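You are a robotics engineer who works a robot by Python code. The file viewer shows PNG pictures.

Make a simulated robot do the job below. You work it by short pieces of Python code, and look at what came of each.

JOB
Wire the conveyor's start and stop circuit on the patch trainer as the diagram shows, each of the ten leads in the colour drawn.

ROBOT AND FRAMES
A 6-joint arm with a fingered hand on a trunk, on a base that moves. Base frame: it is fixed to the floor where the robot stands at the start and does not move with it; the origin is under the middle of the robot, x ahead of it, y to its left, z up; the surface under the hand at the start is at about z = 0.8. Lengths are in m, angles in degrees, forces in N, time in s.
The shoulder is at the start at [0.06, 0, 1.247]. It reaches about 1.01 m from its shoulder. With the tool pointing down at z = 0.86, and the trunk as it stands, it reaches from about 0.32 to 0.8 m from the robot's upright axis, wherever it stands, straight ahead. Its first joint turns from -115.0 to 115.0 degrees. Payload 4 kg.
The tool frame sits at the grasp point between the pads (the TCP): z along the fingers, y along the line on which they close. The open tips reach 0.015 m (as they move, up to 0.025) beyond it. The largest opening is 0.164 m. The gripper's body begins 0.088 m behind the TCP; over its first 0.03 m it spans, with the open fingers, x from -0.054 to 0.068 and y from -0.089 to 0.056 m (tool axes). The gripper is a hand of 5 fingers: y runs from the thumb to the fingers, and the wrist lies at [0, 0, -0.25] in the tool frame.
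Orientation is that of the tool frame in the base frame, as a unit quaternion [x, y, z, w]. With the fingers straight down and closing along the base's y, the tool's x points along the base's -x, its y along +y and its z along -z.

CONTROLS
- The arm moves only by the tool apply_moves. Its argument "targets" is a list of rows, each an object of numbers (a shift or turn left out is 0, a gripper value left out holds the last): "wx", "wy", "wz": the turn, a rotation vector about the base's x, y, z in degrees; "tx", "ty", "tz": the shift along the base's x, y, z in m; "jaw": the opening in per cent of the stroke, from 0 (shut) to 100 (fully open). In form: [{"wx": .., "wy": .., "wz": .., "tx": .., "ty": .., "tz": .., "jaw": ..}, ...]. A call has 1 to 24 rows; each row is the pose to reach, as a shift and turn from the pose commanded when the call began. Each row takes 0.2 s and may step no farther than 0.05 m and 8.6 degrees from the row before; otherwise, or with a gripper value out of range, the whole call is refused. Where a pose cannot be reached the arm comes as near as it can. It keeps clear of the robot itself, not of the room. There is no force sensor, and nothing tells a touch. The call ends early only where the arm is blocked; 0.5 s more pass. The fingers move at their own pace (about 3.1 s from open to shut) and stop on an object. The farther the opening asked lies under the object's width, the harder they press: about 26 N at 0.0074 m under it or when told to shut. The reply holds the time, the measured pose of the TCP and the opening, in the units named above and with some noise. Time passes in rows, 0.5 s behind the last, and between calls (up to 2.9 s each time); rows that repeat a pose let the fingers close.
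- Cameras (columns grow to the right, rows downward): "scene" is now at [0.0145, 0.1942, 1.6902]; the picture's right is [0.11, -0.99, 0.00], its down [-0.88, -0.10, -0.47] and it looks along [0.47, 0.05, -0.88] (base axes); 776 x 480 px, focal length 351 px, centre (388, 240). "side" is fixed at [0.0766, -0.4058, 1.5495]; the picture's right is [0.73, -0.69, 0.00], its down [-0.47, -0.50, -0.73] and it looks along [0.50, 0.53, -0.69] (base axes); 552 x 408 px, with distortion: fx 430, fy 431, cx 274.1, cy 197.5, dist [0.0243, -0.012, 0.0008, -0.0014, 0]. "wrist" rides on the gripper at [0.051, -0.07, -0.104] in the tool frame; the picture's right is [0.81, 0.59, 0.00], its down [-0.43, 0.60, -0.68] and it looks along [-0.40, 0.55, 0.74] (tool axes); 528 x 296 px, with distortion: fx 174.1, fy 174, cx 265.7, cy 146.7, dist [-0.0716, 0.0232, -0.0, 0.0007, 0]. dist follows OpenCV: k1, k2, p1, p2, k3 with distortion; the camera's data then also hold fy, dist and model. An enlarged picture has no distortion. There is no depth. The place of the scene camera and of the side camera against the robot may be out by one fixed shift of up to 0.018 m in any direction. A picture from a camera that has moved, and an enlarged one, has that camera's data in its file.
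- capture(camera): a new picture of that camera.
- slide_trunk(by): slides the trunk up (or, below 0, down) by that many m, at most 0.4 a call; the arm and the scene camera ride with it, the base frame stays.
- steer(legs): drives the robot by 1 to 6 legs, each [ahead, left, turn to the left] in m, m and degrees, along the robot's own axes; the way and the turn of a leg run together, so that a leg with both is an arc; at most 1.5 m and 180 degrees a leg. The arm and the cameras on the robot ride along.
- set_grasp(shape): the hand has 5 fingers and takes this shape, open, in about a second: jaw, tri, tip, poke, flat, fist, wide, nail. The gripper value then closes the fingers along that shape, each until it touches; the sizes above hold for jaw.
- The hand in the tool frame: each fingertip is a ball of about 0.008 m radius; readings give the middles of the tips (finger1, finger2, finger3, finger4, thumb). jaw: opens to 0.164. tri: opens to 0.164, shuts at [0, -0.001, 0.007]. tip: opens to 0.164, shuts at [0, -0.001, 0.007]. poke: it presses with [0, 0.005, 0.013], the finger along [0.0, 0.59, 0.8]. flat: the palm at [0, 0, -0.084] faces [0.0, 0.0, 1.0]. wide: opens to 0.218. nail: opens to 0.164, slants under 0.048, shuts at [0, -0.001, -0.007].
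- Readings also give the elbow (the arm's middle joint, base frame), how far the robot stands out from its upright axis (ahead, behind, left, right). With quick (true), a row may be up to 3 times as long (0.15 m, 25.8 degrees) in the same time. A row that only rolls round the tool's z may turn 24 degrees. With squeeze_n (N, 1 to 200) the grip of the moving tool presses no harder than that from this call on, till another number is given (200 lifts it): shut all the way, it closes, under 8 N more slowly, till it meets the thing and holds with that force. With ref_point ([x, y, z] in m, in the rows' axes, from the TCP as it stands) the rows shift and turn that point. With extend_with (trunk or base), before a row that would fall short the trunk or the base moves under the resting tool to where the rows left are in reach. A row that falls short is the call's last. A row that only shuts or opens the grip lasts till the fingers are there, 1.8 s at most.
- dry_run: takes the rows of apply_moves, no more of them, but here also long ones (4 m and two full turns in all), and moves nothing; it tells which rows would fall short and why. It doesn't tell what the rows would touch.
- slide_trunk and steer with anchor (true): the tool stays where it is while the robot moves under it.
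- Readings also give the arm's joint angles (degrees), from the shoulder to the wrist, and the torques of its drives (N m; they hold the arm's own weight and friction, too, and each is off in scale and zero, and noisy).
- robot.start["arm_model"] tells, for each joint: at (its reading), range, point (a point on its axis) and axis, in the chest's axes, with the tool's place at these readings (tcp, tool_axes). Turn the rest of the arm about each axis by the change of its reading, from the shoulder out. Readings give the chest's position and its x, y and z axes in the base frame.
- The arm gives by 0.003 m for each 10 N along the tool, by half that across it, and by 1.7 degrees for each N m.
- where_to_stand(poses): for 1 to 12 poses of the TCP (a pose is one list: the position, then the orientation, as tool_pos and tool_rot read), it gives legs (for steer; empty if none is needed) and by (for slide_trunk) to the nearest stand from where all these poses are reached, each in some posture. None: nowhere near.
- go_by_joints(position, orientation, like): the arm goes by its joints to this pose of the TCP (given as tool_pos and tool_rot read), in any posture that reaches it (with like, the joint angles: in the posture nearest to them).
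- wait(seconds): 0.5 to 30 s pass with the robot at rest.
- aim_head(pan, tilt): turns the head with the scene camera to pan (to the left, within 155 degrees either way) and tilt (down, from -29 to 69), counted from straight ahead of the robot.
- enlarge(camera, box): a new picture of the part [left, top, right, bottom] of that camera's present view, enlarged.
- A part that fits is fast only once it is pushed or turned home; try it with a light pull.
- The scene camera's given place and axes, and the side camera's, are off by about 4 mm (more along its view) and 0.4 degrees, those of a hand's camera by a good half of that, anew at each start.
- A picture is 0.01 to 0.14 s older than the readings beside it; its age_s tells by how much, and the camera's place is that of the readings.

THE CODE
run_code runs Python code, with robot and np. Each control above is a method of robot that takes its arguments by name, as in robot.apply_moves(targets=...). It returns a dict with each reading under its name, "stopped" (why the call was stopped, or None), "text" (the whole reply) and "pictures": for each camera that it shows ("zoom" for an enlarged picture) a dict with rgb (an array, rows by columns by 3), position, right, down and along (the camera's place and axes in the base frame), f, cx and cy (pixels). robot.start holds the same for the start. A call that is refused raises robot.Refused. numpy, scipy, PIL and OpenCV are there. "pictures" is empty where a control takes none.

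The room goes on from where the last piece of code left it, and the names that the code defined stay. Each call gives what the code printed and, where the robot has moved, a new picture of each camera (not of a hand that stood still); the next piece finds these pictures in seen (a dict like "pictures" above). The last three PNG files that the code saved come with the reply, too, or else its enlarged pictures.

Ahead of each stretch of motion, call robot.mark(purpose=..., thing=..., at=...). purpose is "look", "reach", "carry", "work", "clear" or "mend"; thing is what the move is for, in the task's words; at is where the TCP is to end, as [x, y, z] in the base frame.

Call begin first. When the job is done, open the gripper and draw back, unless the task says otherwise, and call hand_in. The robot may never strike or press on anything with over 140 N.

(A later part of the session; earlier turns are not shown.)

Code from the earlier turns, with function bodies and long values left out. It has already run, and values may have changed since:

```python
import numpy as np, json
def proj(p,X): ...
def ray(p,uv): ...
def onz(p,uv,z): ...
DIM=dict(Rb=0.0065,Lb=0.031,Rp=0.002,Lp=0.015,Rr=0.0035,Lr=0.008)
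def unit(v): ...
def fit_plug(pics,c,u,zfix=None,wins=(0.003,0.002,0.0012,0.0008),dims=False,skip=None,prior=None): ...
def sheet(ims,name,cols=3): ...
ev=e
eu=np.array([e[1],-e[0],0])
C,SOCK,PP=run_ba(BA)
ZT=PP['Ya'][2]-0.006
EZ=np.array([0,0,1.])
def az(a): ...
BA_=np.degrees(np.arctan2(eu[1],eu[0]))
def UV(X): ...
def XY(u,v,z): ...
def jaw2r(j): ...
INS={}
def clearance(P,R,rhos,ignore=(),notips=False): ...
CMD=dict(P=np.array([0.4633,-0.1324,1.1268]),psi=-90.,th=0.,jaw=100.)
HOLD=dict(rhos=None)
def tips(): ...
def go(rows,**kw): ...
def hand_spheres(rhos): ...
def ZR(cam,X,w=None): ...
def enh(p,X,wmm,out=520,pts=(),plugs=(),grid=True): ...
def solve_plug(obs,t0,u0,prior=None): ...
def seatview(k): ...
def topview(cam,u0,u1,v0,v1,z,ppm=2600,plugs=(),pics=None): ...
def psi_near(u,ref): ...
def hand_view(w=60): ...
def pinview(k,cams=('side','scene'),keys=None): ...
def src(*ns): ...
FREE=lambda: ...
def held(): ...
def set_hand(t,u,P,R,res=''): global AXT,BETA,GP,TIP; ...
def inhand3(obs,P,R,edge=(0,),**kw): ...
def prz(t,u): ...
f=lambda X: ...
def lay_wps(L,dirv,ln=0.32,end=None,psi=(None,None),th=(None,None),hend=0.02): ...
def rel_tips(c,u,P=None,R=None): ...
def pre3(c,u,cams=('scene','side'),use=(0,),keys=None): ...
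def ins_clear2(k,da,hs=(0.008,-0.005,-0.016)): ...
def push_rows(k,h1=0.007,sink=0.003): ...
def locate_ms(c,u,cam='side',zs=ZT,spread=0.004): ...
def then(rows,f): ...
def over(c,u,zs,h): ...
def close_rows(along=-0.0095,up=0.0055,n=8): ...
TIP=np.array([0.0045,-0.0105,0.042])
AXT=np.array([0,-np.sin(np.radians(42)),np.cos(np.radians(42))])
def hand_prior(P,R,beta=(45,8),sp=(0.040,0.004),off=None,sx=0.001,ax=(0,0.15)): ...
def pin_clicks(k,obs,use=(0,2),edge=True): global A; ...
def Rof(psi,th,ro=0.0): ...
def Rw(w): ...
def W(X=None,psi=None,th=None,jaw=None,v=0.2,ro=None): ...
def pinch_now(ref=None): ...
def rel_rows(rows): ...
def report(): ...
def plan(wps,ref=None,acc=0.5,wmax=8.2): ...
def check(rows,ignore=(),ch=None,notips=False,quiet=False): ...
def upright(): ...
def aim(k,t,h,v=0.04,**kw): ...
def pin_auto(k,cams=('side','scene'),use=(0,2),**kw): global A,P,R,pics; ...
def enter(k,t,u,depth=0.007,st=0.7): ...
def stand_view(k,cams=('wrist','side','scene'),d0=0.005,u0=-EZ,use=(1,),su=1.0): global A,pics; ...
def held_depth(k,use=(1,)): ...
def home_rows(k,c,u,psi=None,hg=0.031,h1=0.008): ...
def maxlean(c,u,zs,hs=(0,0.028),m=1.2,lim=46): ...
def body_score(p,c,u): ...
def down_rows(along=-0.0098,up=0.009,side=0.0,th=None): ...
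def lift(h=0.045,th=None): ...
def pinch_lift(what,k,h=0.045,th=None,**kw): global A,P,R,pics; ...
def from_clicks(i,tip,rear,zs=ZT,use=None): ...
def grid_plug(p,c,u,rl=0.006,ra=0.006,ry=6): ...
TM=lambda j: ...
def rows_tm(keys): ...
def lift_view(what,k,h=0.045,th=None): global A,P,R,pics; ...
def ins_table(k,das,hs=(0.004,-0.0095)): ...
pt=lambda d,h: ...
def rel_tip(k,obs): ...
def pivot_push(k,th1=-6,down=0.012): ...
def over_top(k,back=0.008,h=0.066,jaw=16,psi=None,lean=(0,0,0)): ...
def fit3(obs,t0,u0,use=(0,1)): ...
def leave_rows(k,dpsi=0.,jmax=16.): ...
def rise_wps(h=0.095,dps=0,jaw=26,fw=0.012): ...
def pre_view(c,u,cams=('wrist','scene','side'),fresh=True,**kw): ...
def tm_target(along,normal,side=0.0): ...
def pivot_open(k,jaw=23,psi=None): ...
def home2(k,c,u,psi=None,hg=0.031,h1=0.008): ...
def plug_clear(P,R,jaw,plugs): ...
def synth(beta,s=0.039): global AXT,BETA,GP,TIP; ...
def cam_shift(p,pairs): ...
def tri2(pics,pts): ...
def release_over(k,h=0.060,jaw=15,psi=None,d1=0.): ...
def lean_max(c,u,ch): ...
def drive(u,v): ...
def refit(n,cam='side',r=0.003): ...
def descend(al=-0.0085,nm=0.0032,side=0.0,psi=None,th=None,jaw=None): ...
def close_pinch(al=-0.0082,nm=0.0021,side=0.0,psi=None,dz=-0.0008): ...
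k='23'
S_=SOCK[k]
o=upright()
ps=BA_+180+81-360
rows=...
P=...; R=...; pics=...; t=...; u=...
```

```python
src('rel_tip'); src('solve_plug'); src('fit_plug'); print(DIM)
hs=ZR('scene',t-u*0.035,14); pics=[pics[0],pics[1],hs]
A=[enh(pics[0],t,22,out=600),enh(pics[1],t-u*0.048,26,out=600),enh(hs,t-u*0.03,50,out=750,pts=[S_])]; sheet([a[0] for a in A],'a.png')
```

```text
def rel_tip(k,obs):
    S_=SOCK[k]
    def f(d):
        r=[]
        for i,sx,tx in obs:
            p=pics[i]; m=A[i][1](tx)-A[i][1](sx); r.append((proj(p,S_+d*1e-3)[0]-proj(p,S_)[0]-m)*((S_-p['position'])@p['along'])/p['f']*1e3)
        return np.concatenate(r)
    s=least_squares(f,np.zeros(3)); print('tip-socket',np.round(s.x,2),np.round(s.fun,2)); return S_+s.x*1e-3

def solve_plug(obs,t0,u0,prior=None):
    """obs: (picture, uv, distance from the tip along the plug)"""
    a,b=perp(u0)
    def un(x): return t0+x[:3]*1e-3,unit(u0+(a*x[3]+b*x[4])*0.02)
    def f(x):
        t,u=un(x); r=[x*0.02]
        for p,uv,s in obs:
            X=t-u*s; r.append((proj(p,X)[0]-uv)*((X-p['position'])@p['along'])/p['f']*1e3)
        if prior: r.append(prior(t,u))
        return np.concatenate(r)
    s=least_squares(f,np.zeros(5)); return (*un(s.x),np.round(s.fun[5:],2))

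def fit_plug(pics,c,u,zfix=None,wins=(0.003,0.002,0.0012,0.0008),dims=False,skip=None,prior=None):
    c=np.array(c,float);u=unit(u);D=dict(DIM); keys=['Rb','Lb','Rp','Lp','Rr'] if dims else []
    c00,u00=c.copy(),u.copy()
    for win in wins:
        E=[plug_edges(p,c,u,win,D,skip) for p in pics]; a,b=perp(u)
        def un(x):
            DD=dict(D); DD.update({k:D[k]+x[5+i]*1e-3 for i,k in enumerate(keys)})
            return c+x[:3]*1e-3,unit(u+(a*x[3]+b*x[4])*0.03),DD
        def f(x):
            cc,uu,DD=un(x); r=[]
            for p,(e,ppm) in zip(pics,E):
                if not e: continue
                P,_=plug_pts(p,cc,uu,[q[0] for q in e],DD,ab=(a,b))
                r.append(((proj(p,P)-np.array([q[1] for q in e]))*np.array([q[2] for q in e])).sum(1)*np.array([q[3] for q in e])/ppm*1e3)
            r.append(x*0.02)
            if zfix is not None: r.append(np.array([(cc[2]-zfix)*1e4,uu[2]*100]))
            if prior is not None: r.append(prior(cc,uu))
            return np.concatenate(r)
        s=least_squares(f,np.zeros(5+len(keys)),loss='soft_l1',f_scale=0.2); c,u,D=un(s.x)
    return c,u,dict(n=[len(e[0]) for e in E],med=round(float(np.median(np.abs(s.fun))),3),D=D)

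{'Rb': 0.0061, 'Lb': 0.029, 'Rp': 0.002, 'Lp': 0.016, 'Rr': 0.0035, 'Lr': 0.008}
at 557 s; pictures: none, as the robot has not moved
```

View /workdir/runs/start0/a.png

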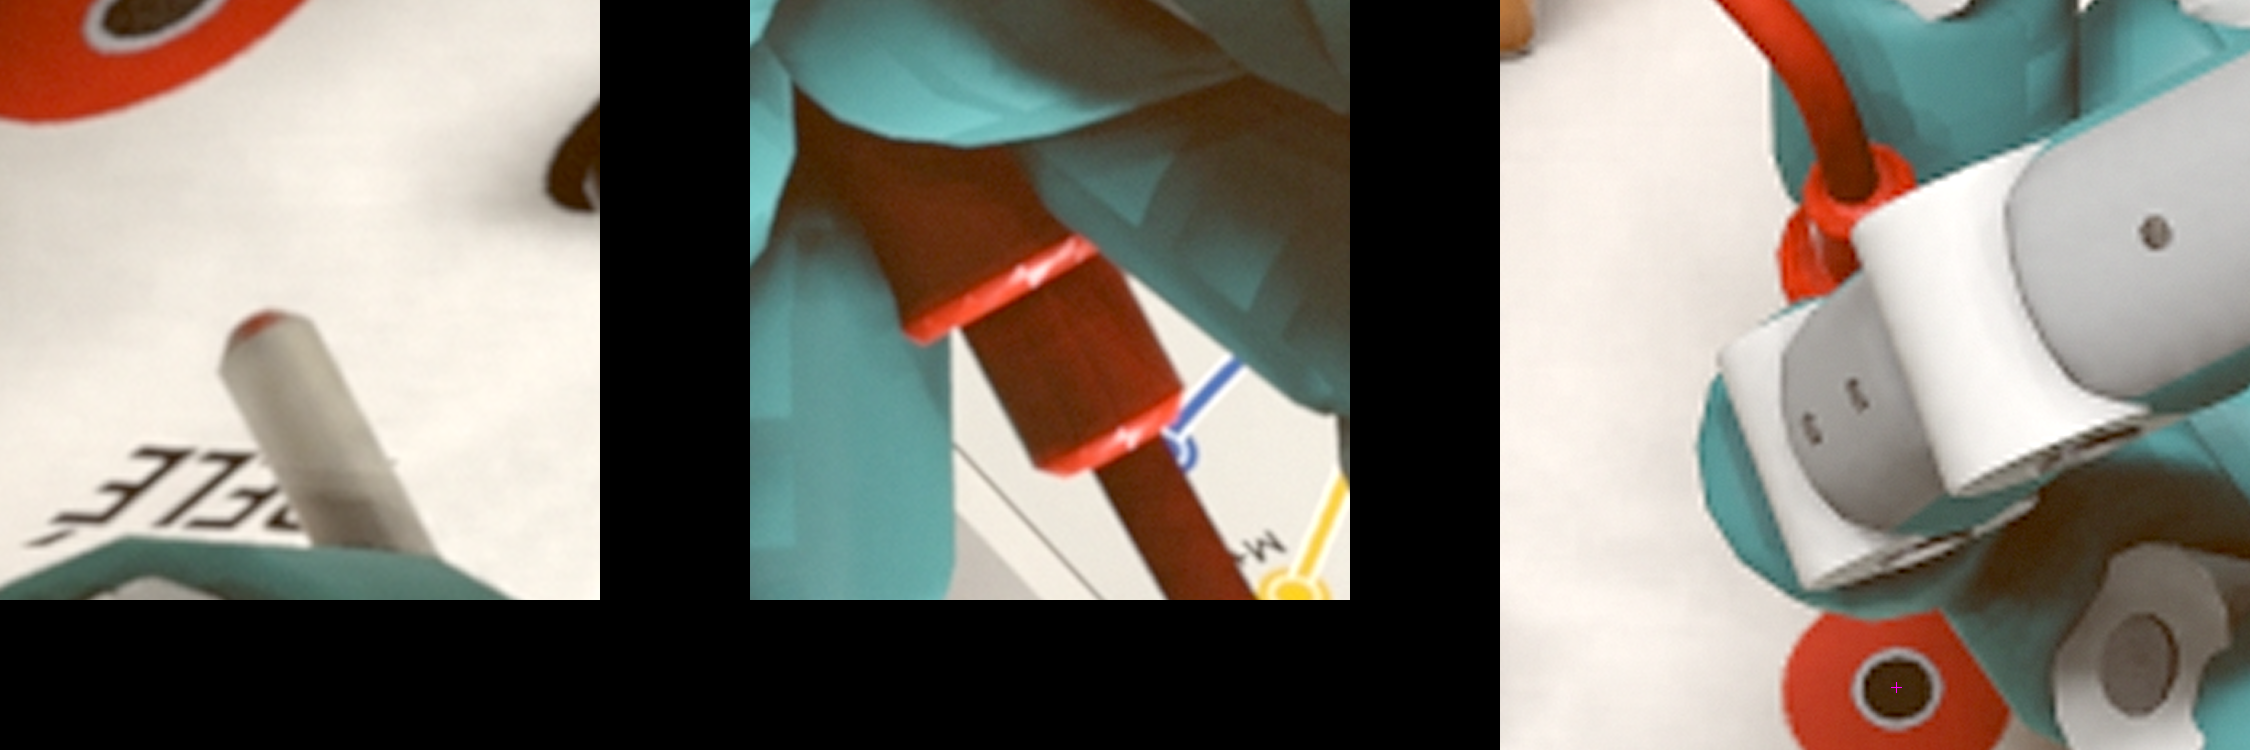

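```python
obs=[(0,(255,327),0.0),(1,(366,441),0.053),(2,(360,188),0.053)]
for nm_,pr in (('no prior',None),('prior',hand_prior(P,R,beta=(48,8),sp=(0.040,0.004),ax=(0,0.1)))):
    t,u,res=solve_plug([(pics[i],A[i][1](xy),s) for i,xy,s in obs],P+R@TIP,R@AXT,pr); set_hand(t,u,P,R,res); print(nm_,'tip-socket uv',np.round(((t-S_)@np.stack([eu,ev,EZ]).T)*1e3,2),np.round(u,3))
pr2=lambda c,u:np.concatenate([pr(c+u*0.0305,u),2*(proj(pics[2],c-u*0.0225)[0]-A[2][1]((360,188)))*((c-pics[2]['position'])@pics[2]['along'])/pics[2]['f']*1e3])
c,u,info=fit_plug(pics[:2],t-u*0.0305,u,wins=(0.0008,0.0006),prior=pr2); t=c+u*0.0305; set_hand(t,u,P,R,(info['n'],info['med'])); print('edge tip-socket uv',np.round(((t-S_)@np.stack([eu,ev,EZ]).T)*1e3,2),np.round(u,3))
sheet([enh(pics[0],t,22,out=600,plugs=[(c,u)])[0],enh(pics[1],t-u*0.048,26,out=600,plugs=[(c,u)])[0],enh(hs,t-u*0.03,50,out=600,pts=[S_,t-u*0.053],plugs=[(c,u)])[0]],'a.png')
```

```text
tip [ -0.8 -20.1  29.6] axis [-0.012 -0.794  0.608] beta 52.6 pinch from tip 38.6 off axis 1.8 thumb behind tip 22.2 [ 0.01  0.01  0.08 -0.13  0.06 -0.14]
no prior tip-socket uv [-0.49 -5.31 15.09] [ 0.004 -0.101 -0.995]
tip [ -0.8 -20.2  29.5] axis [-0.012 -0.795  0.607] beta 52.6 pinch from tip 38.6 off axis 1.7 thumb behind tip 22.2 [ 0.01 -0.    0.1  -0.13  0.06 -0.12  0.2  -0.17 -0.02 -0.07  0.12]
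prior tip-socket uv [-0.54 -5.36 15.11] [ 0.004 -0.102 -0.995]
tip [ -0.4 -21.   28.4] axis [-0.004 -0.811  0.586] beta 54.2 pinch from tip 38.5 off axis 1.4 thumb behind tip 21.8 ([22, 23], 0.079)
edge tip-socket uv [-1.19 -6.66 15.3 ] [-0.004 -0.129 -0.992]
at 557 s; pictures: a.png
```

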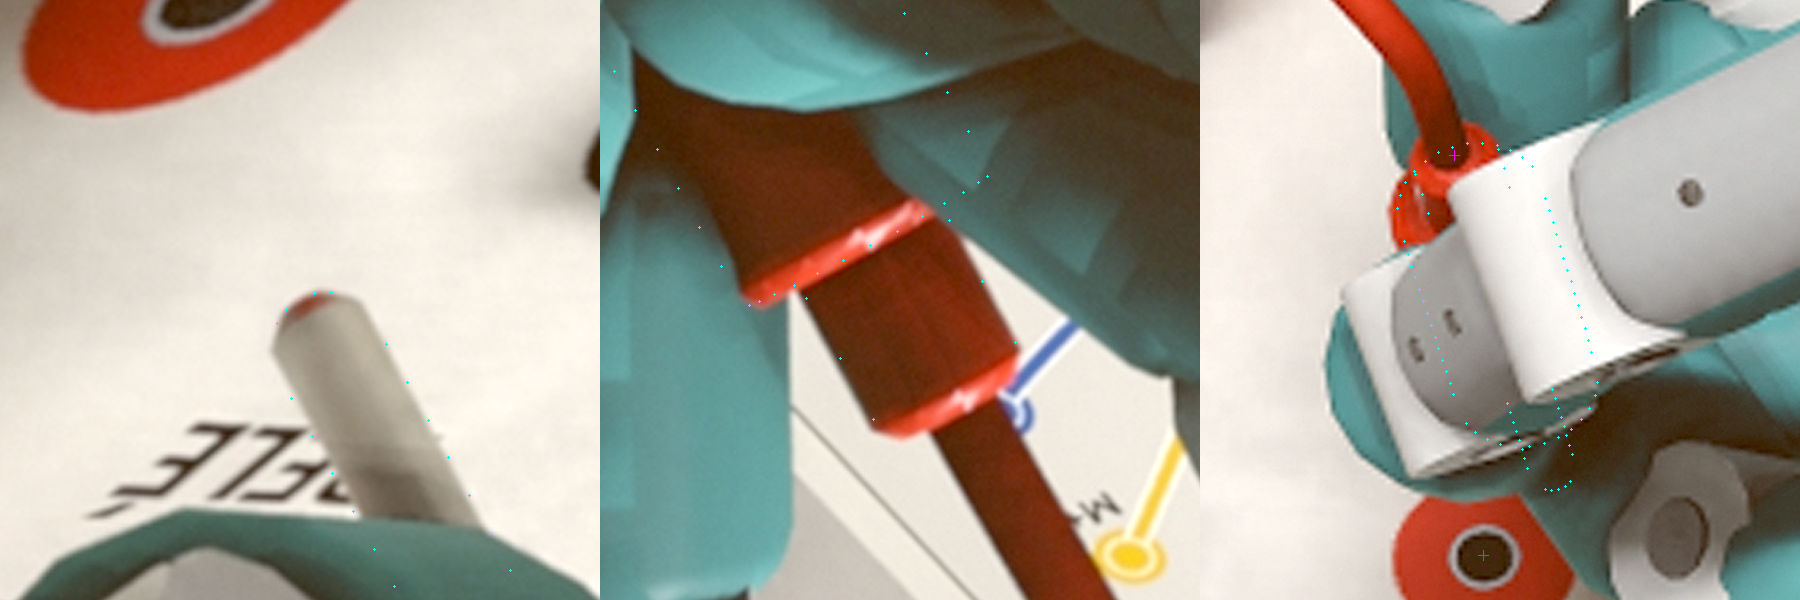

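```python
t,u,res=solve_plug([(pics[i],A[i][1](xy),s) for i,xy,s in obs],P+R@TIP,R@AXT,pr); set_hand(t,u,P,R)
rows=aim(k,t,0.007,th=-49,ro=-7.0,v=0.03)
if check(rows):
    go(rows); A,pics,P,R,t,u=pinview(k,keys=FREE(),cams=('scene',)); hs=ZR('scene',t-u*0.025,14); pics=[pics[0],pics[1],hs]
    A=[enh(pics[0],t,22,out=600,pts=[S_]),enh(pics[1],t-u*0.048,26,out=600),enh(hs,t-u*0.022,50,out=600,pts=[S_])]; sheet([a[0] for a in A],'a.png')
```

```text
tip [ -0.8 -20.2  29.5] axis [-0.012 -0.795  0.607] beta 52.6 pinch from tip 38.6 off axis 1.7 thumb behind tip 22.2 
2 rows; joints [ -11.   33.  129.   79.   48. -154.] [ -10.   35.  131.   81.   51. -150.] jump 3 OK | nearest [(8.7, 'motor', 'f4', 1), (16.1, 'board', 'f5', 1), (26.7, 'plug A1t', 'f2tip', 1)]
t 559.9 err mm [ 1.6 -2.2 -0.9] deg [ 0.1  0.3 -0.2] width 0.0173 q [ -10.   35.  129.   79.   51. -150.] stopped None
wrist M+(5.1,1.8|8.4,48) 14(2.2,5.7|8.1,39) A1b(2.6,4.6|8.2,48) 24(2.9,3.3|8.1,48) A2(1.1,4.3|8.2,47)
 -> [ 1.5  -3.65 -0.34  0.07  0.06 -0.07] rms 0.38
true-cmd [ 0.6 -0.5  0.6] tip-socket [0.37 0.18 7.53] axis [-0.1109 -0.0614 -0.9919]
at 564 s; pictures: scene, wrist, side, a.png
```

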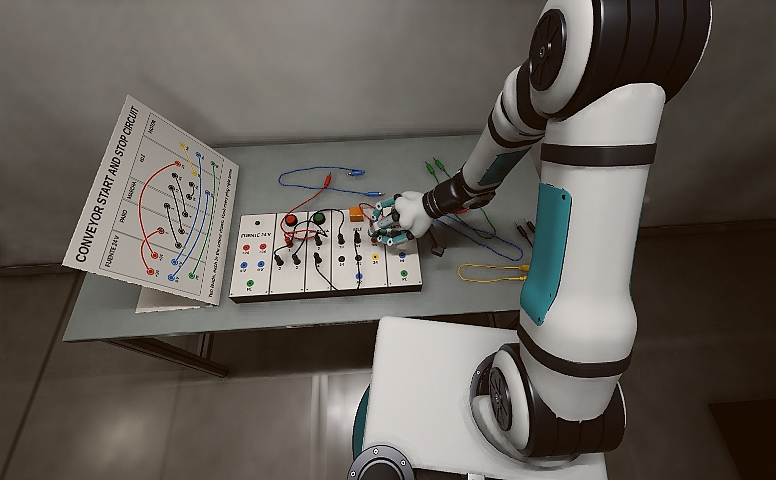

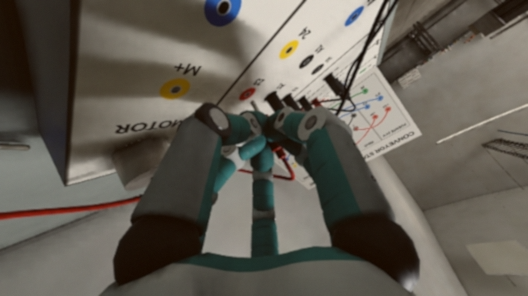

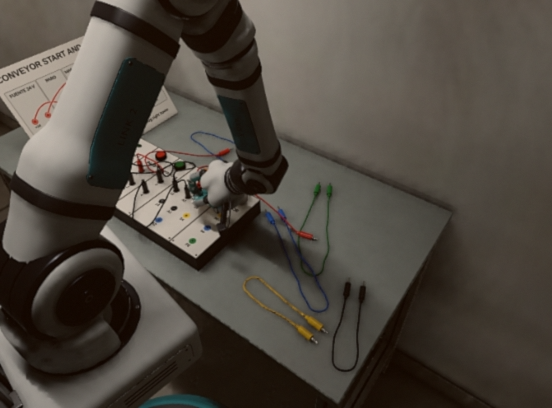

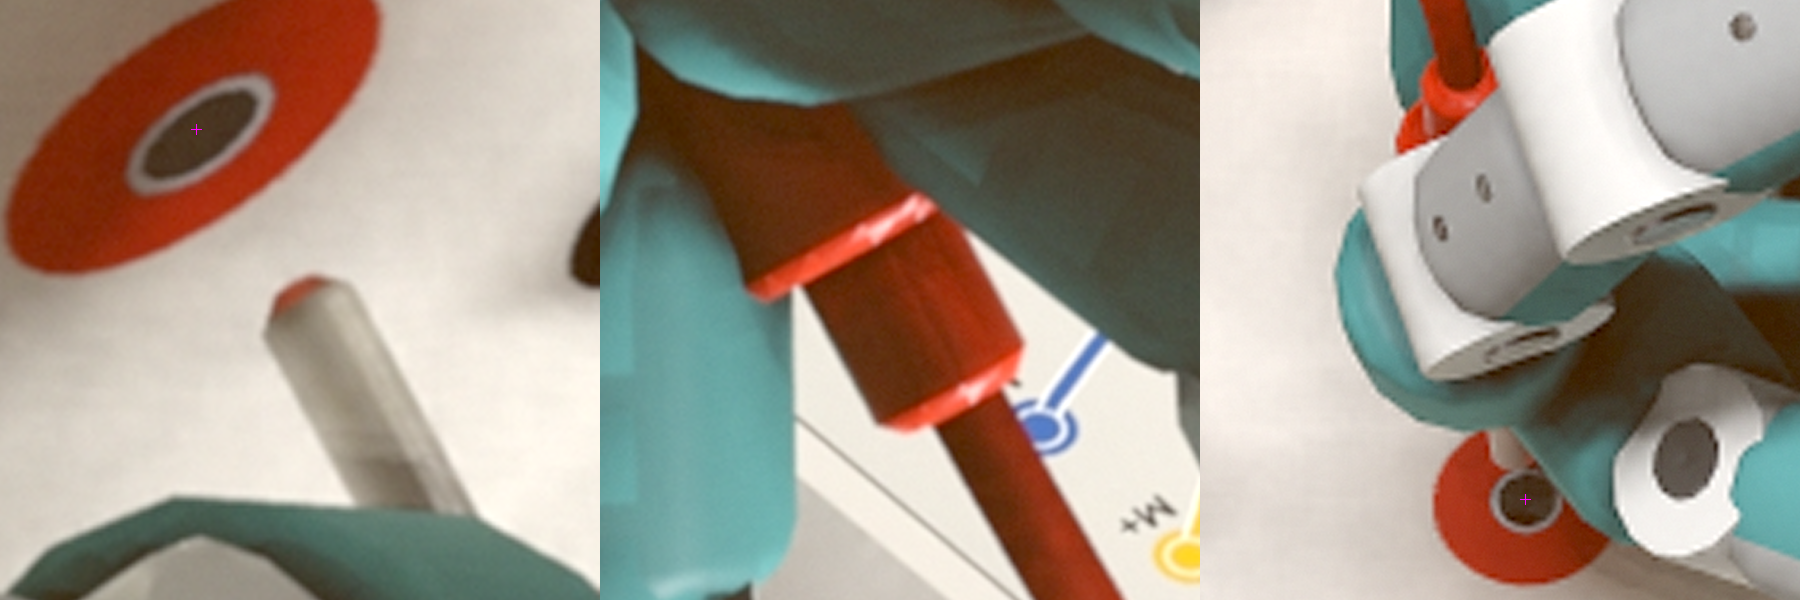

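```python
sheet([enh(hs,t,14,out=600,pts=[S_,t])[0]],'b.png')
obs=[(0,(301,292),0.0),(1,(355,398),0.053),(2,(259,81),0.053),(2,(313,452),0.0)]
t,u,res=solve_plug([(pics[i],A[i][1](xy),s) for i,xy,s in obs],P+R@TIP,R@AXT,pr); set_hand(t,u,P,R,res); print('tip-socket uv',np.round(((t-S_)@np.stack([eu,ev,EZ]).T)*1e3,2),np.round(u,3))
t2=rel_tip(k,[(0,(201,134),(301,292)),(2,(326,501),(313,452))]); print(np.round(((t2-S_)@np.stack([eu,ev,EZ]).T)*1e3,2))
```

```text
tip [ -1.  -20.   30.3] axis [-0.02  -0.793  0.608] beta 52.5 pinch from tip 39.0 off axis 2.4 thumb behind tip 22.6 [ 0.02  0.15  0.25 -0.38  0.15 -0.27  0.01  0.11  0.97  0.25  0.19  0.29  0.05]
tip-socket uv [0.62 0.79 7.16] [-0.103 -0.059 -0.993]
tip-socket [0.69 1.02 6.81] [-0.1   0.21 -0.04  0.23]
[0.86 0.88 6.81]
at 564 s; pictures: b.png
```

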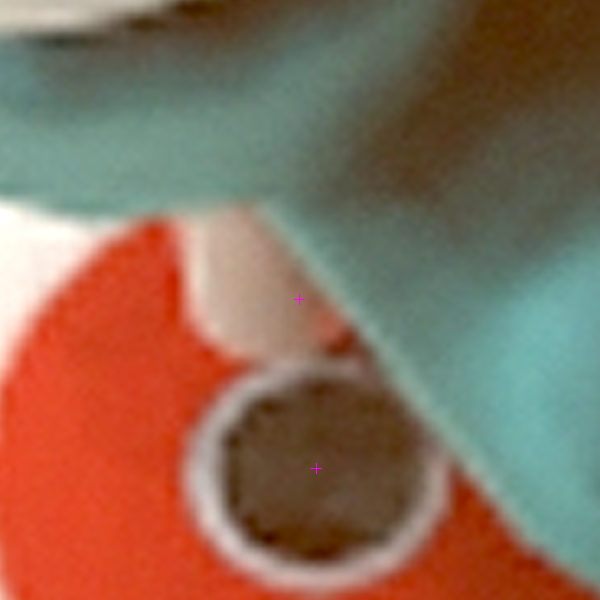

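```python
t=(t+t2*2)/3; set_hand(t,u,P,R)
rows=aim(k,t,0.003,th=-48.5,ro=-1.0,v=0.03)
if check(rows):
    go(rows); A,pics,P,R,t,u=pinview(k,keys=FREE(),cams=('scene',))
```

```text
tip [ -1.1 -20.1  30.5] axis [-0.02  -0.793  0.608] beta 52.5 pinch from tip 39.2 off axis 2.5 thumb behind tip 22.8 
1 rows; joints [ -11.   34.  133.   86.   48. -161.] [ -11.   34.  133.   86.   48. -161.] jump 11 OK | nearest [(12.4, 'motor', 'f4', 0), (12.9, 'board', 'f5', 0), (26.3, 'plug A1t', 'f2tip', 0)]
t 566.8 err mm [ 2.  -1.9 -1. ] deg [ 0.2  0.  -0.3] width 0.0173 q [ -10.   34.  133.   86.   48. -160.] stopped None
wrist M+(5.1,2.5|8.4,48) A1b(2.1,6.8|8.3,47) 24(2.4,5.1|8.2,48) M-(3.1,2.5|8.5,44) A2(-0.1,6.8|8.3,47)
 -> [ 0.96 -3.69 -0.39  0.18 -0.06  0.1 ] rms 0.45
true-cmd [ 1.3 -0.3  0.3] tip-socket [0.74 0.27 2.69] axis [ 0.0031 -0.0634 -0.998 ]
at 570 s; pictures: scene, wrist, side, a.png
```

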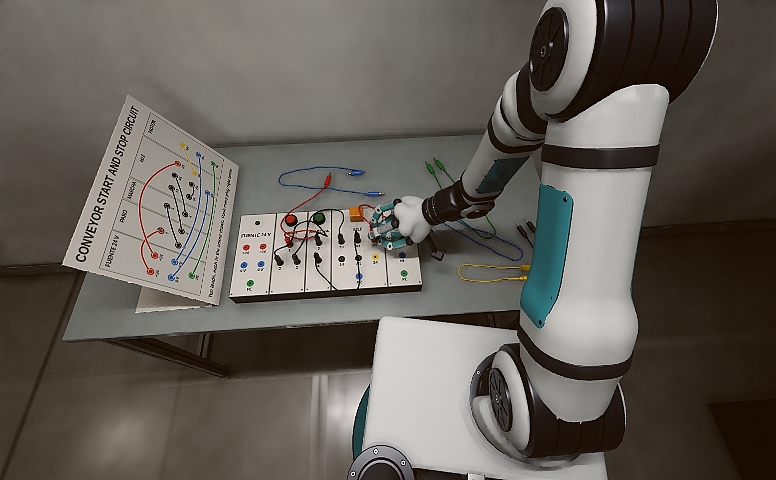

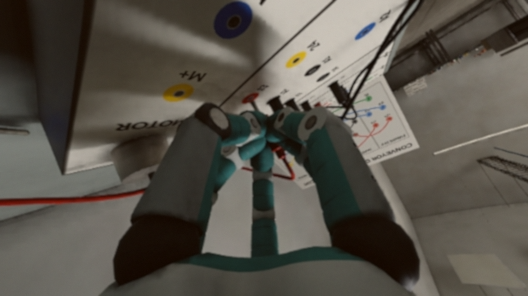

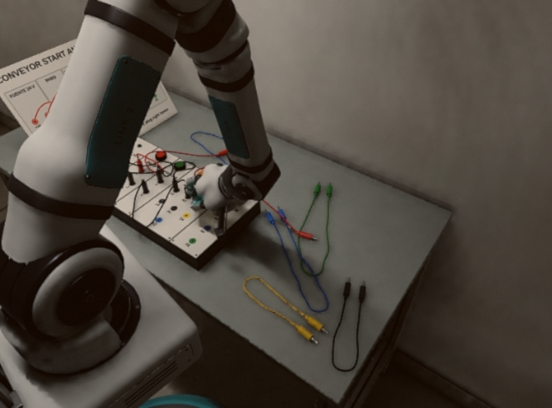

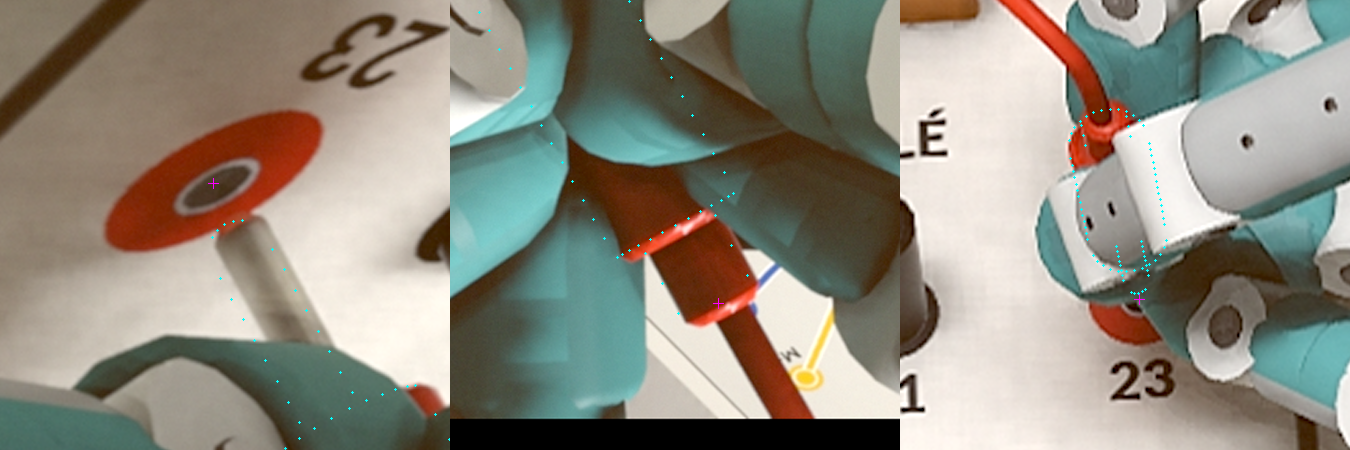

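```python
def ray_fix(k,t,sock_xy,tip_xy,i=0):
    p=pics[i]; q=proj(p,SOCK[k])[0]+A[i][1](tip_xy)-A[i][1](sock_xy); o_,d=ray(p,q); t2=o_+d*((t-o_)@d)
    print('tip-socket uv',np.round(((t2-SOCK[k])@np.stack([eu,ev,EZ]).T)*1e3,2)); return t2
t=ray_fix(k,t,(217,187),(237,225))
rows=enter(k,t,u,depth=0.0068)
if check(rows):
    robot.mark(purpose='work',thing='red plug into socket 23',at=[float(x) for x in rows[-1]['P']]); go(rows); tips()
    A,pics,P,R,t,u=pinview(k,keys=FREE(),cams=('scene',))
```

```text
tip-socket uv [0.25 0.45 2.75]
4 rows; joints [ -11.   34.  132.   87.   48. -162.] [ -10.   36.  133.   87.   48. -161.] jump 1 OK | nearest [(3.3, 'board', 'f5', 3), (4.6, 'motor', 'f4', 3), (25.5, 'plug A1t', 'f2tip', 1)]
t 571.3 err mm [ 0.9 -2.3 -0.4] deg [ 0.3  0.2 -0.3] width 0.0173 q [ -10.   35.  132.   87.   48. -162.] stopped None
tips mm [[8.0, -2.2, 1.9], [12.1, 9.3, 5.3], [-10.7, 9.6, 4.1], [-9.4, -3.8, 1.6], [0.1, -11.5, 4.3]]
wrist 23(4.2,5.5|8.2,34) M+(5.2,2.7|8.4,37) 24(2.3,5.1|8.3,47) M-(3.0,2.2|8.5,48) A2(-0.2,6.4|8.3,46)
 -> [ 1.42 -2.97 -0.19  0.03  0.14 -0.02] rms 0.35
true-cmd [ 0.6 -0.8  1.1] tip-socket [ 0.04 -2.5  -6.05] axis [ 0.0027 -0.0631 -0.998 ]
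at 575 s; pictures: scene, wrist, side, a.png
```

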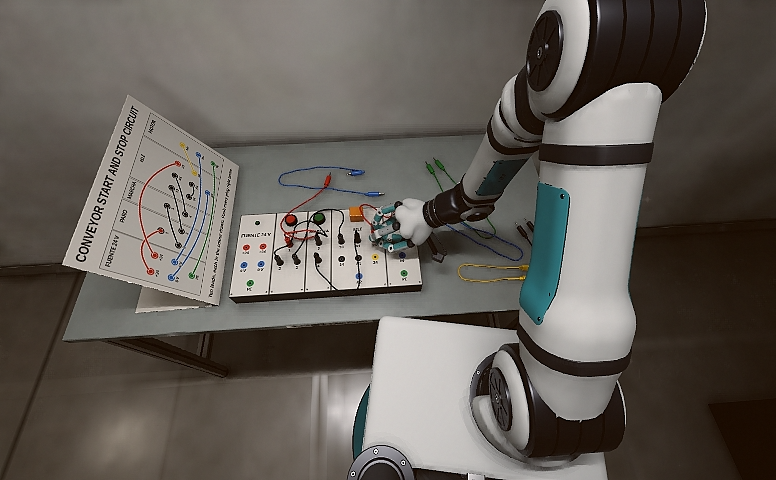

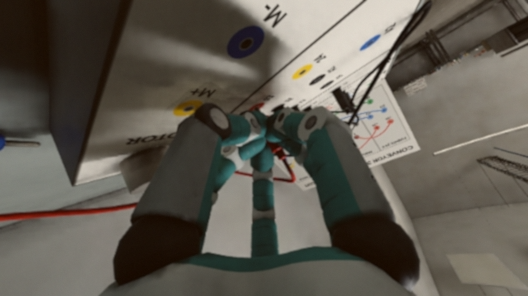

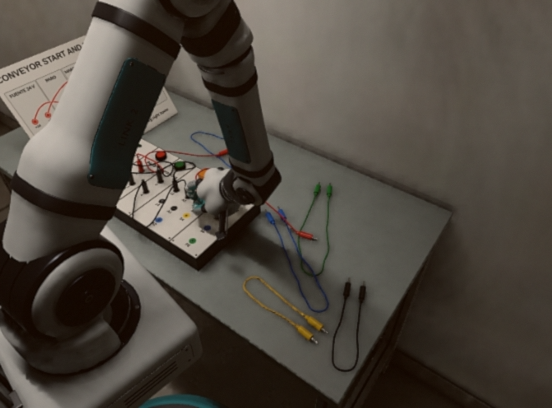

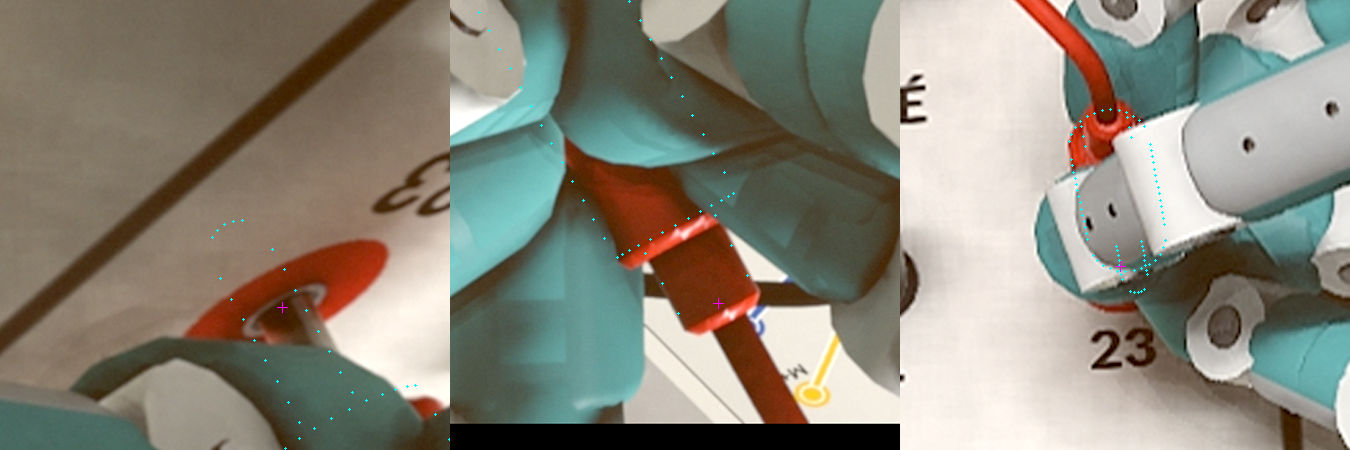

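```python
rows=release_over(k,d1=4.0)
if check(rows):
    go(rows); tips(); c,u=stand_view(k,use=(0,1),su=0.3,d0=0.006)
```

```text
10 rows; joints [ -37.   20.  122.    0.   27. -161.] [-11.  35. 133.  86.  46. -54.] jump 20 OK | nearest [(3.3, 'board', 'f5', 0), (4.0, 'motor', 'f4', 0), (21.0, 'plug A1t', 'f2tip', 9)]
t 579.6 err mm [ 1.3 -0.7 -0.3] deg [ 0.2 -0.3  0.1] width 0.0227 q [-37.  22. 123.   0.  34. -55.] stopped None
tips mm [[19.3, -5.7, 7.1], [12.0, 15.9, 7.0], [-12.0, 16.7, 5.8], [-19.2, -6.0, 7.2], [-0.3, -19.1, 7.6]]
depth 7.2 axis [ 0.028 -0.023 -0.999] [37, 51] 0.101
at 580 s; pictures: scene, wrist, side, a.png
```

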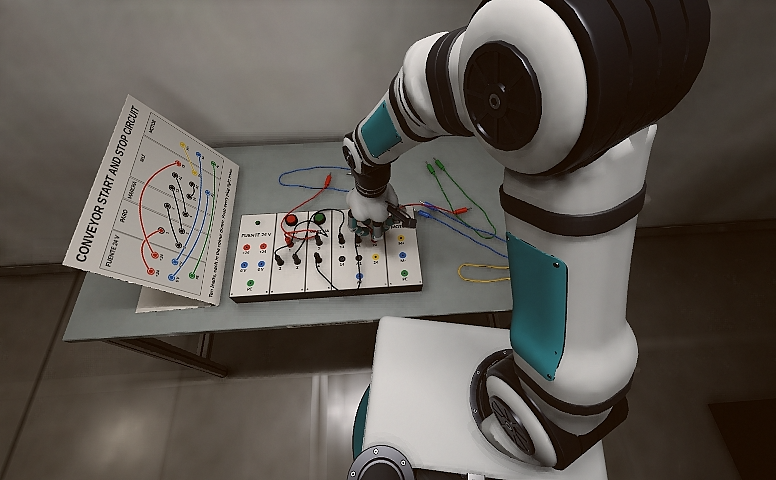

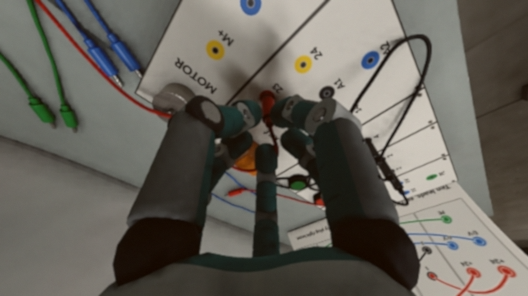

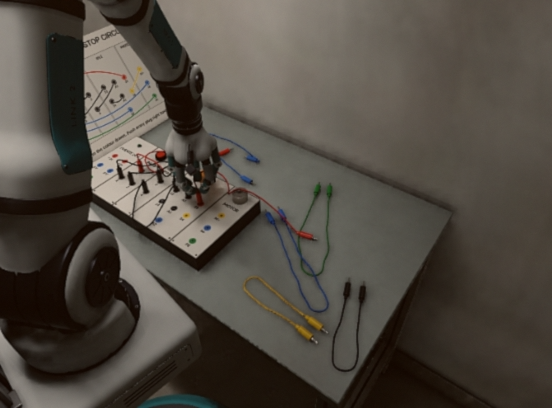

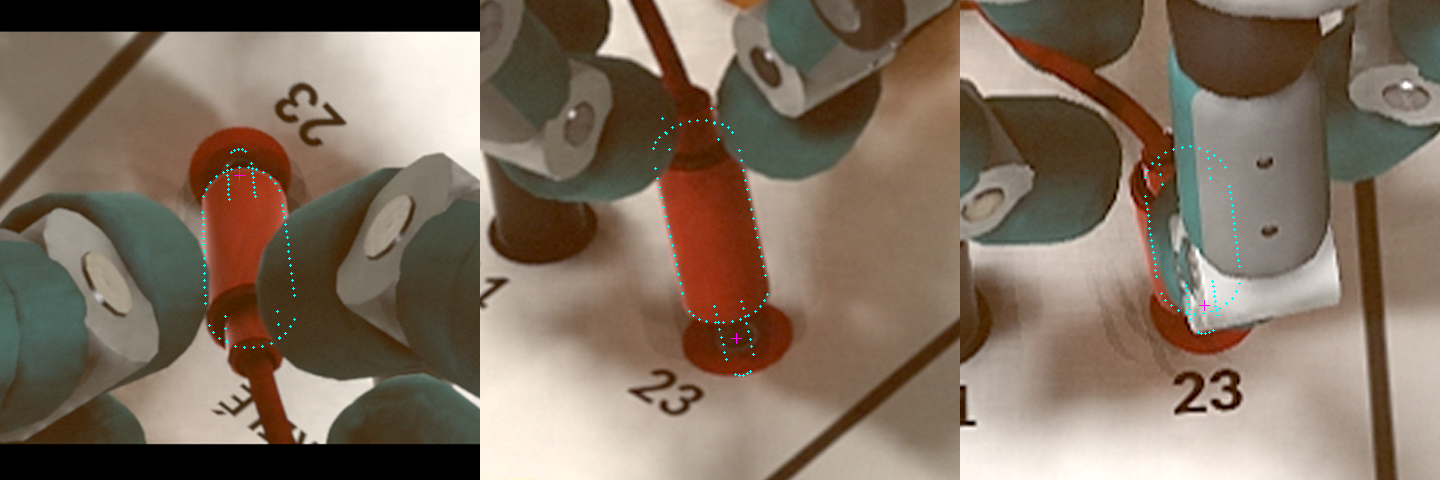

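```python
def seat(k,c,u,psi=None,j1=12.):
    rows,n1=home_rows(k,c,u,psi=psi); HOLD['rhos']=None; j0=CMD['jaw']
    for i in range(n1): rows[i]['jaw']=j0+(j1-j0)*(i+1)/n1
    if check(rows):
        go(rows,squeeze_n=200); tips(); return seatview(k)
u=unit(u+np.array([0,-0.025,0])); c=c+np.array([0,0.0006,0])
r=seat(k,c,u,psi=CMD['psi']+5)
```

```text
14 rows; joints [-38.  24. 122.   0.  28. -59.] [-37.  30. 122.   0.  34. -58.] jump 4 OK | nearest [(-1.3, 'board', 'f1tip', 13), (6.4, 'plug A1t', 'f2', 13), (19.6, 'relay', 'f3', 13)]
t 583.6 err mm [ 1.9 -1.3 12.6] deg [ 0.5 -0.4 -0.2] width 0.0051 q [-37.  28. 122.   0.  29. -60.] stopped None
tips mm [[10.4, -2.9, 6.8], [6.9, 9.6, 6.4], [-6.7, 8.8, 6.0], [-10.2, -3.3, 6.6], [0.1, -10.7, 6.2]]
tips over socket [[-10.9, -2.2, 21.0], [-6.5, 10.0, 21.5], [7.0, 8.2, 22.0], [9.7, -4.1, 21.3], [-1.2, -10.8, 21.6]]
at 584 s; pictures: scene, wrist, side, a.png
```

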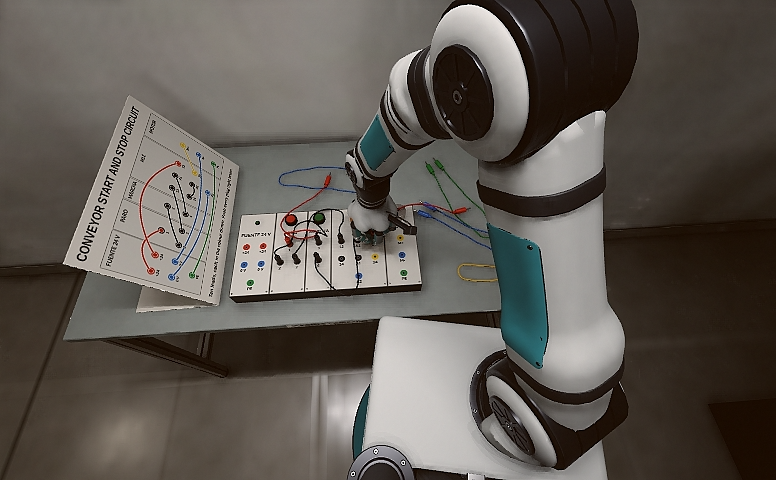

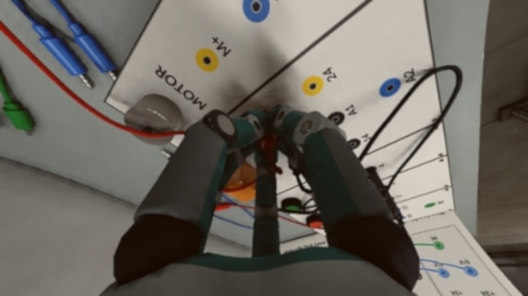

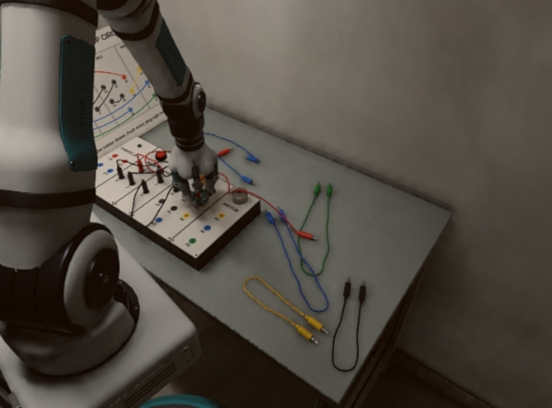

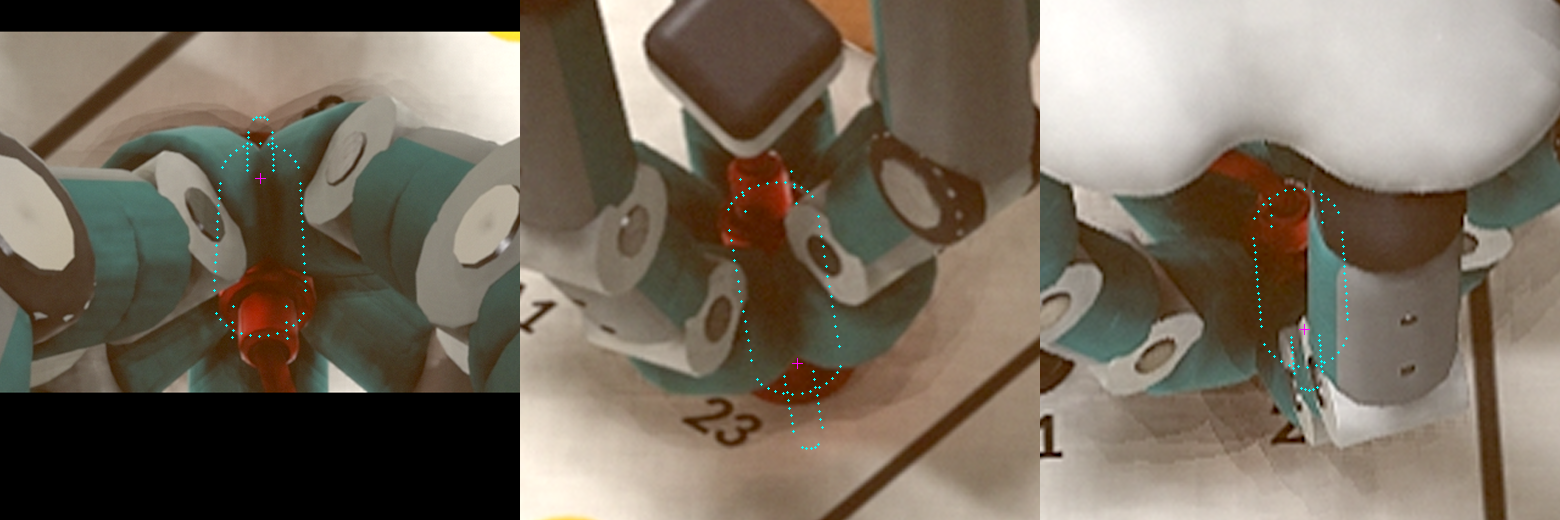

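```python
INS['23']=1
topview('side',0.46,0.76,-0.20,0.12,ZT+0.005,3200).save('b.png')
X=XY(0.57,-0.07,ZT+0.006); pics=[ZR('side',X),ZR('scene',X)]; A=[enh(p,X,130,out=800) for p in pics]; sheet([a[0] for a in A],'a.png')
```

```text
at 584 s; pictures: b.png, a.png
```

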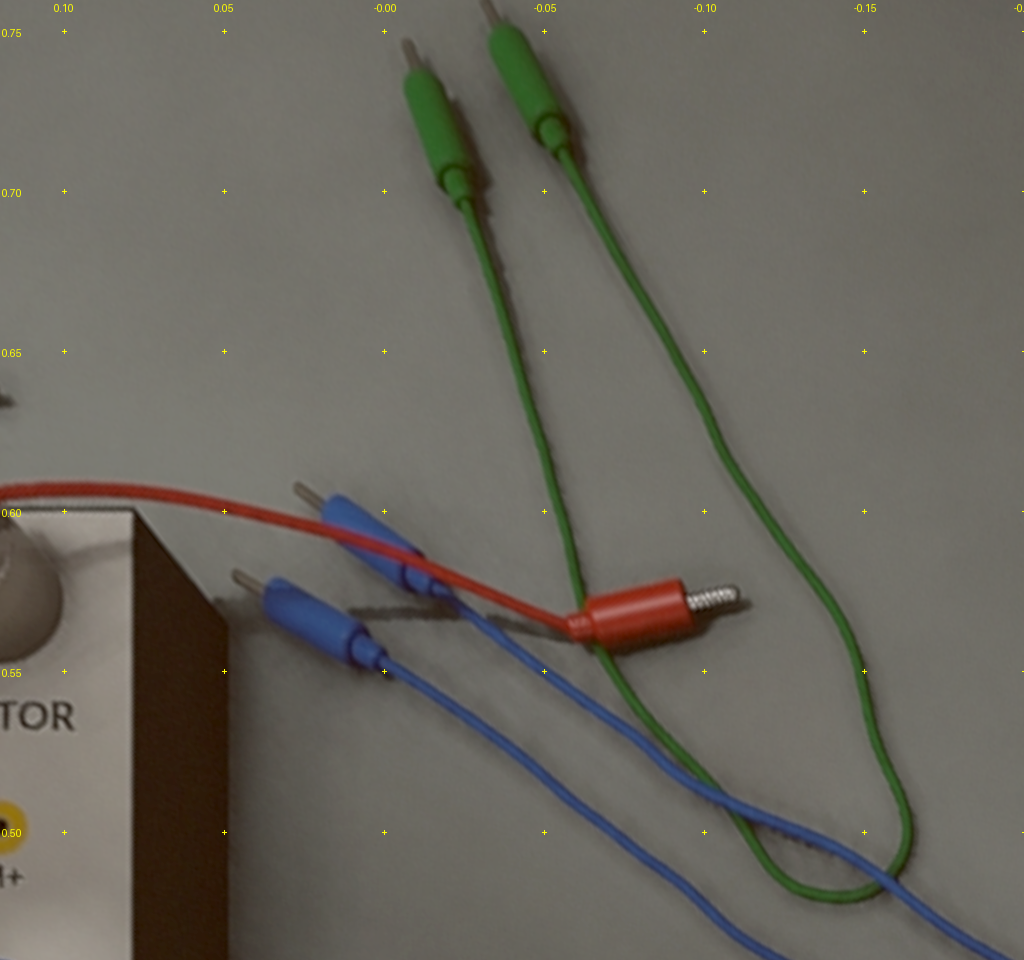

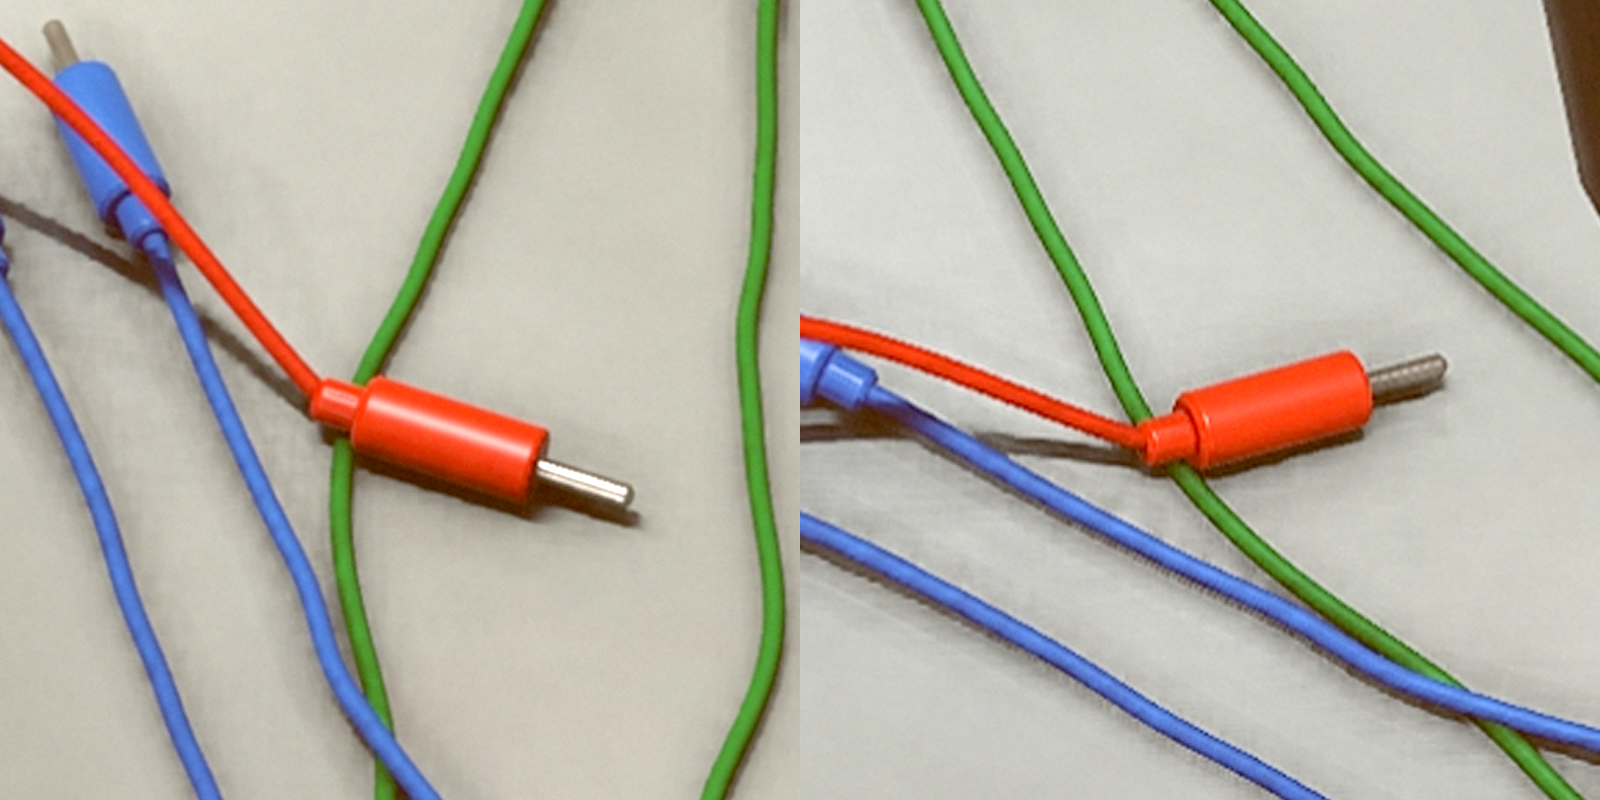

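```python
c,u=fit3([(0,(629,494),0.0),(0,(315,399),0.053),(1,(643,366),0.0),(1,(347,444),0.053)],X,az(BA_-78))
B1a=refit('B1a'); B1b=refit('B1b')
gpts=np.array([onz(pics[0],A[0][1](q),ZT+0.0018) for q in ((430,235),(405,305),(372,360),(345,430),(340,500),(345,570))]); print(np.round([UV(g)[:2] for g in gpts],4).tolist())
def cable_clear(P,R,jaw,pts):
    S,nm=hand_spheres([jaw2r(jaw)]*5); X=P+S[:,:3]@R.T; Q=np.vstack([np.linspace(a,b,15) for a,b in zip(pts[:-1],pts[1:])]); out={}
    d=np.linalg.norm(X[:,None]-Q[None],axis=2).min(1)-(S[:,3]-0.001)-0.00175
    for x,n in zip(d,nm):
        if x<0.004: out[n]=min(out.get(n,9),round(float(x)*1e3,1))
    return out
uh=unit(u*[1,1,0]); ps0=psi_near(uh,CMD['psi'])
for al in (-0.008,-0.006,-0.004):
  for dps in (0,8,16):
    for th in (42,):
        Xt=c+u*al; Xt[2]=ZT+0.0086; R_=Rof(ps0+dps,th); P_=Xt-R_@TM(22)
        print(al,dps,th,cable_clear(P_,R_,22,gpts),plug_clear(P_,R_,22,dict(a=B1a,b=B1b)),[(float(a),b) for a,b,_ in clearance(P_,R_,[jaw2r(22)]*5,ignore=('table',))[:2]])
```

```text
[ 0.5668 -0.0811  0.007 ] dir -76.8 pitch -0.2 [67, 65] 0.074 [-0.23  0.34  0.08 -0.14  0.04 -0.41 -0.03  0.16]
B1a [0.5888 0.0016 0.8035] 54.1 4.47
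B1b [0.5648 0.02   0.8035] 59.5 4.37
[[0.6072, -0.0516], [0.5914, -0.0571], [0.5779, -0.0595], [0.5625, -0.0644], [0.5496, -0.0722], [0.5378, -0.081]]
-0.008 0 42 {'f2tip': -1.8, 'f2': 0.0, 'f3tip': 2.7, 'f3': 0.2} [('a', 2.2, 'f3'), ('b', 24.2, 'f3')] [(35.0, 'board'), (43.2, 'motor')]
-0.008 8 42 {'f2tip': -0.6, 'f2': -0.4, 'f3tip': 1.0, 'f3': -0.3} [('a', 0.5, 'f3'), ('b', 17.5, 'f3')] [(35.4, 'board'), (41.9, 'motor')]
-0.008 16 42 {'f2tip': 0.9, 'f2': -0.4, 'f3tip': -0.5, 'f3': -0.4} [('a', 2.9, 'f3'), ('b', 12.5, 'f3')] [(36.9, 'board'), (43.0, 'motor')]
-0.006 0 42 {'f2tip': -0.8, 'f2': -0.3, 'f3': 1.1} [('a', 3.1, 'f3'), ('b', 25.7, 'f3')] [(36.3, 'board'), (44.8, 'motor')]
-0.006 8 42 {'f2tip': 0.7, 'f2': -0.4, 'f3tip': 2.6, 'f3': 0.1} [('a', 1.1, 'f3'), ('b', 19.0, 'f3')] [(36.7, 'board'), (43.8, 'motor')]
-0.006 16 42 {'f2tip': 2.3, 'f2': 0.0, 'f3tip': 0.9, 'f3': -0.4} [('a', 2.9, 'f3'), ('b', 13.9, 'f3')] [(38.3, 'board'), (44.9, 'motor')]
-0.004 0 42 {'f2tip': 0.5, 'f2': -0.4, 'f3': 2.1} [('a', 4.2, 'f3'), ('b', 27.2, 'f3')] [(37.7, 'board'), (46.5, 'motor')]
-0.004 8 42 {'f2tip': 2.1, 'f2': -0.1, 'f3': 0.9} [('a', 1.9, 'f3'), ('b', 20.6, 'f3')] [(38.1, 'board'), (45.8, 'motor')]
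-0.004 16 42 {'f2tip': 3.9, 'f2': 0.7, 'f3tip': 2.5, 'f3': 0.1} [('a', 2.7, 'f3'), ('b', 15.3, 'f3')] [(39.7, 'board'), (46.8, 'motor')]
at 584 s; pictures: a.png
```

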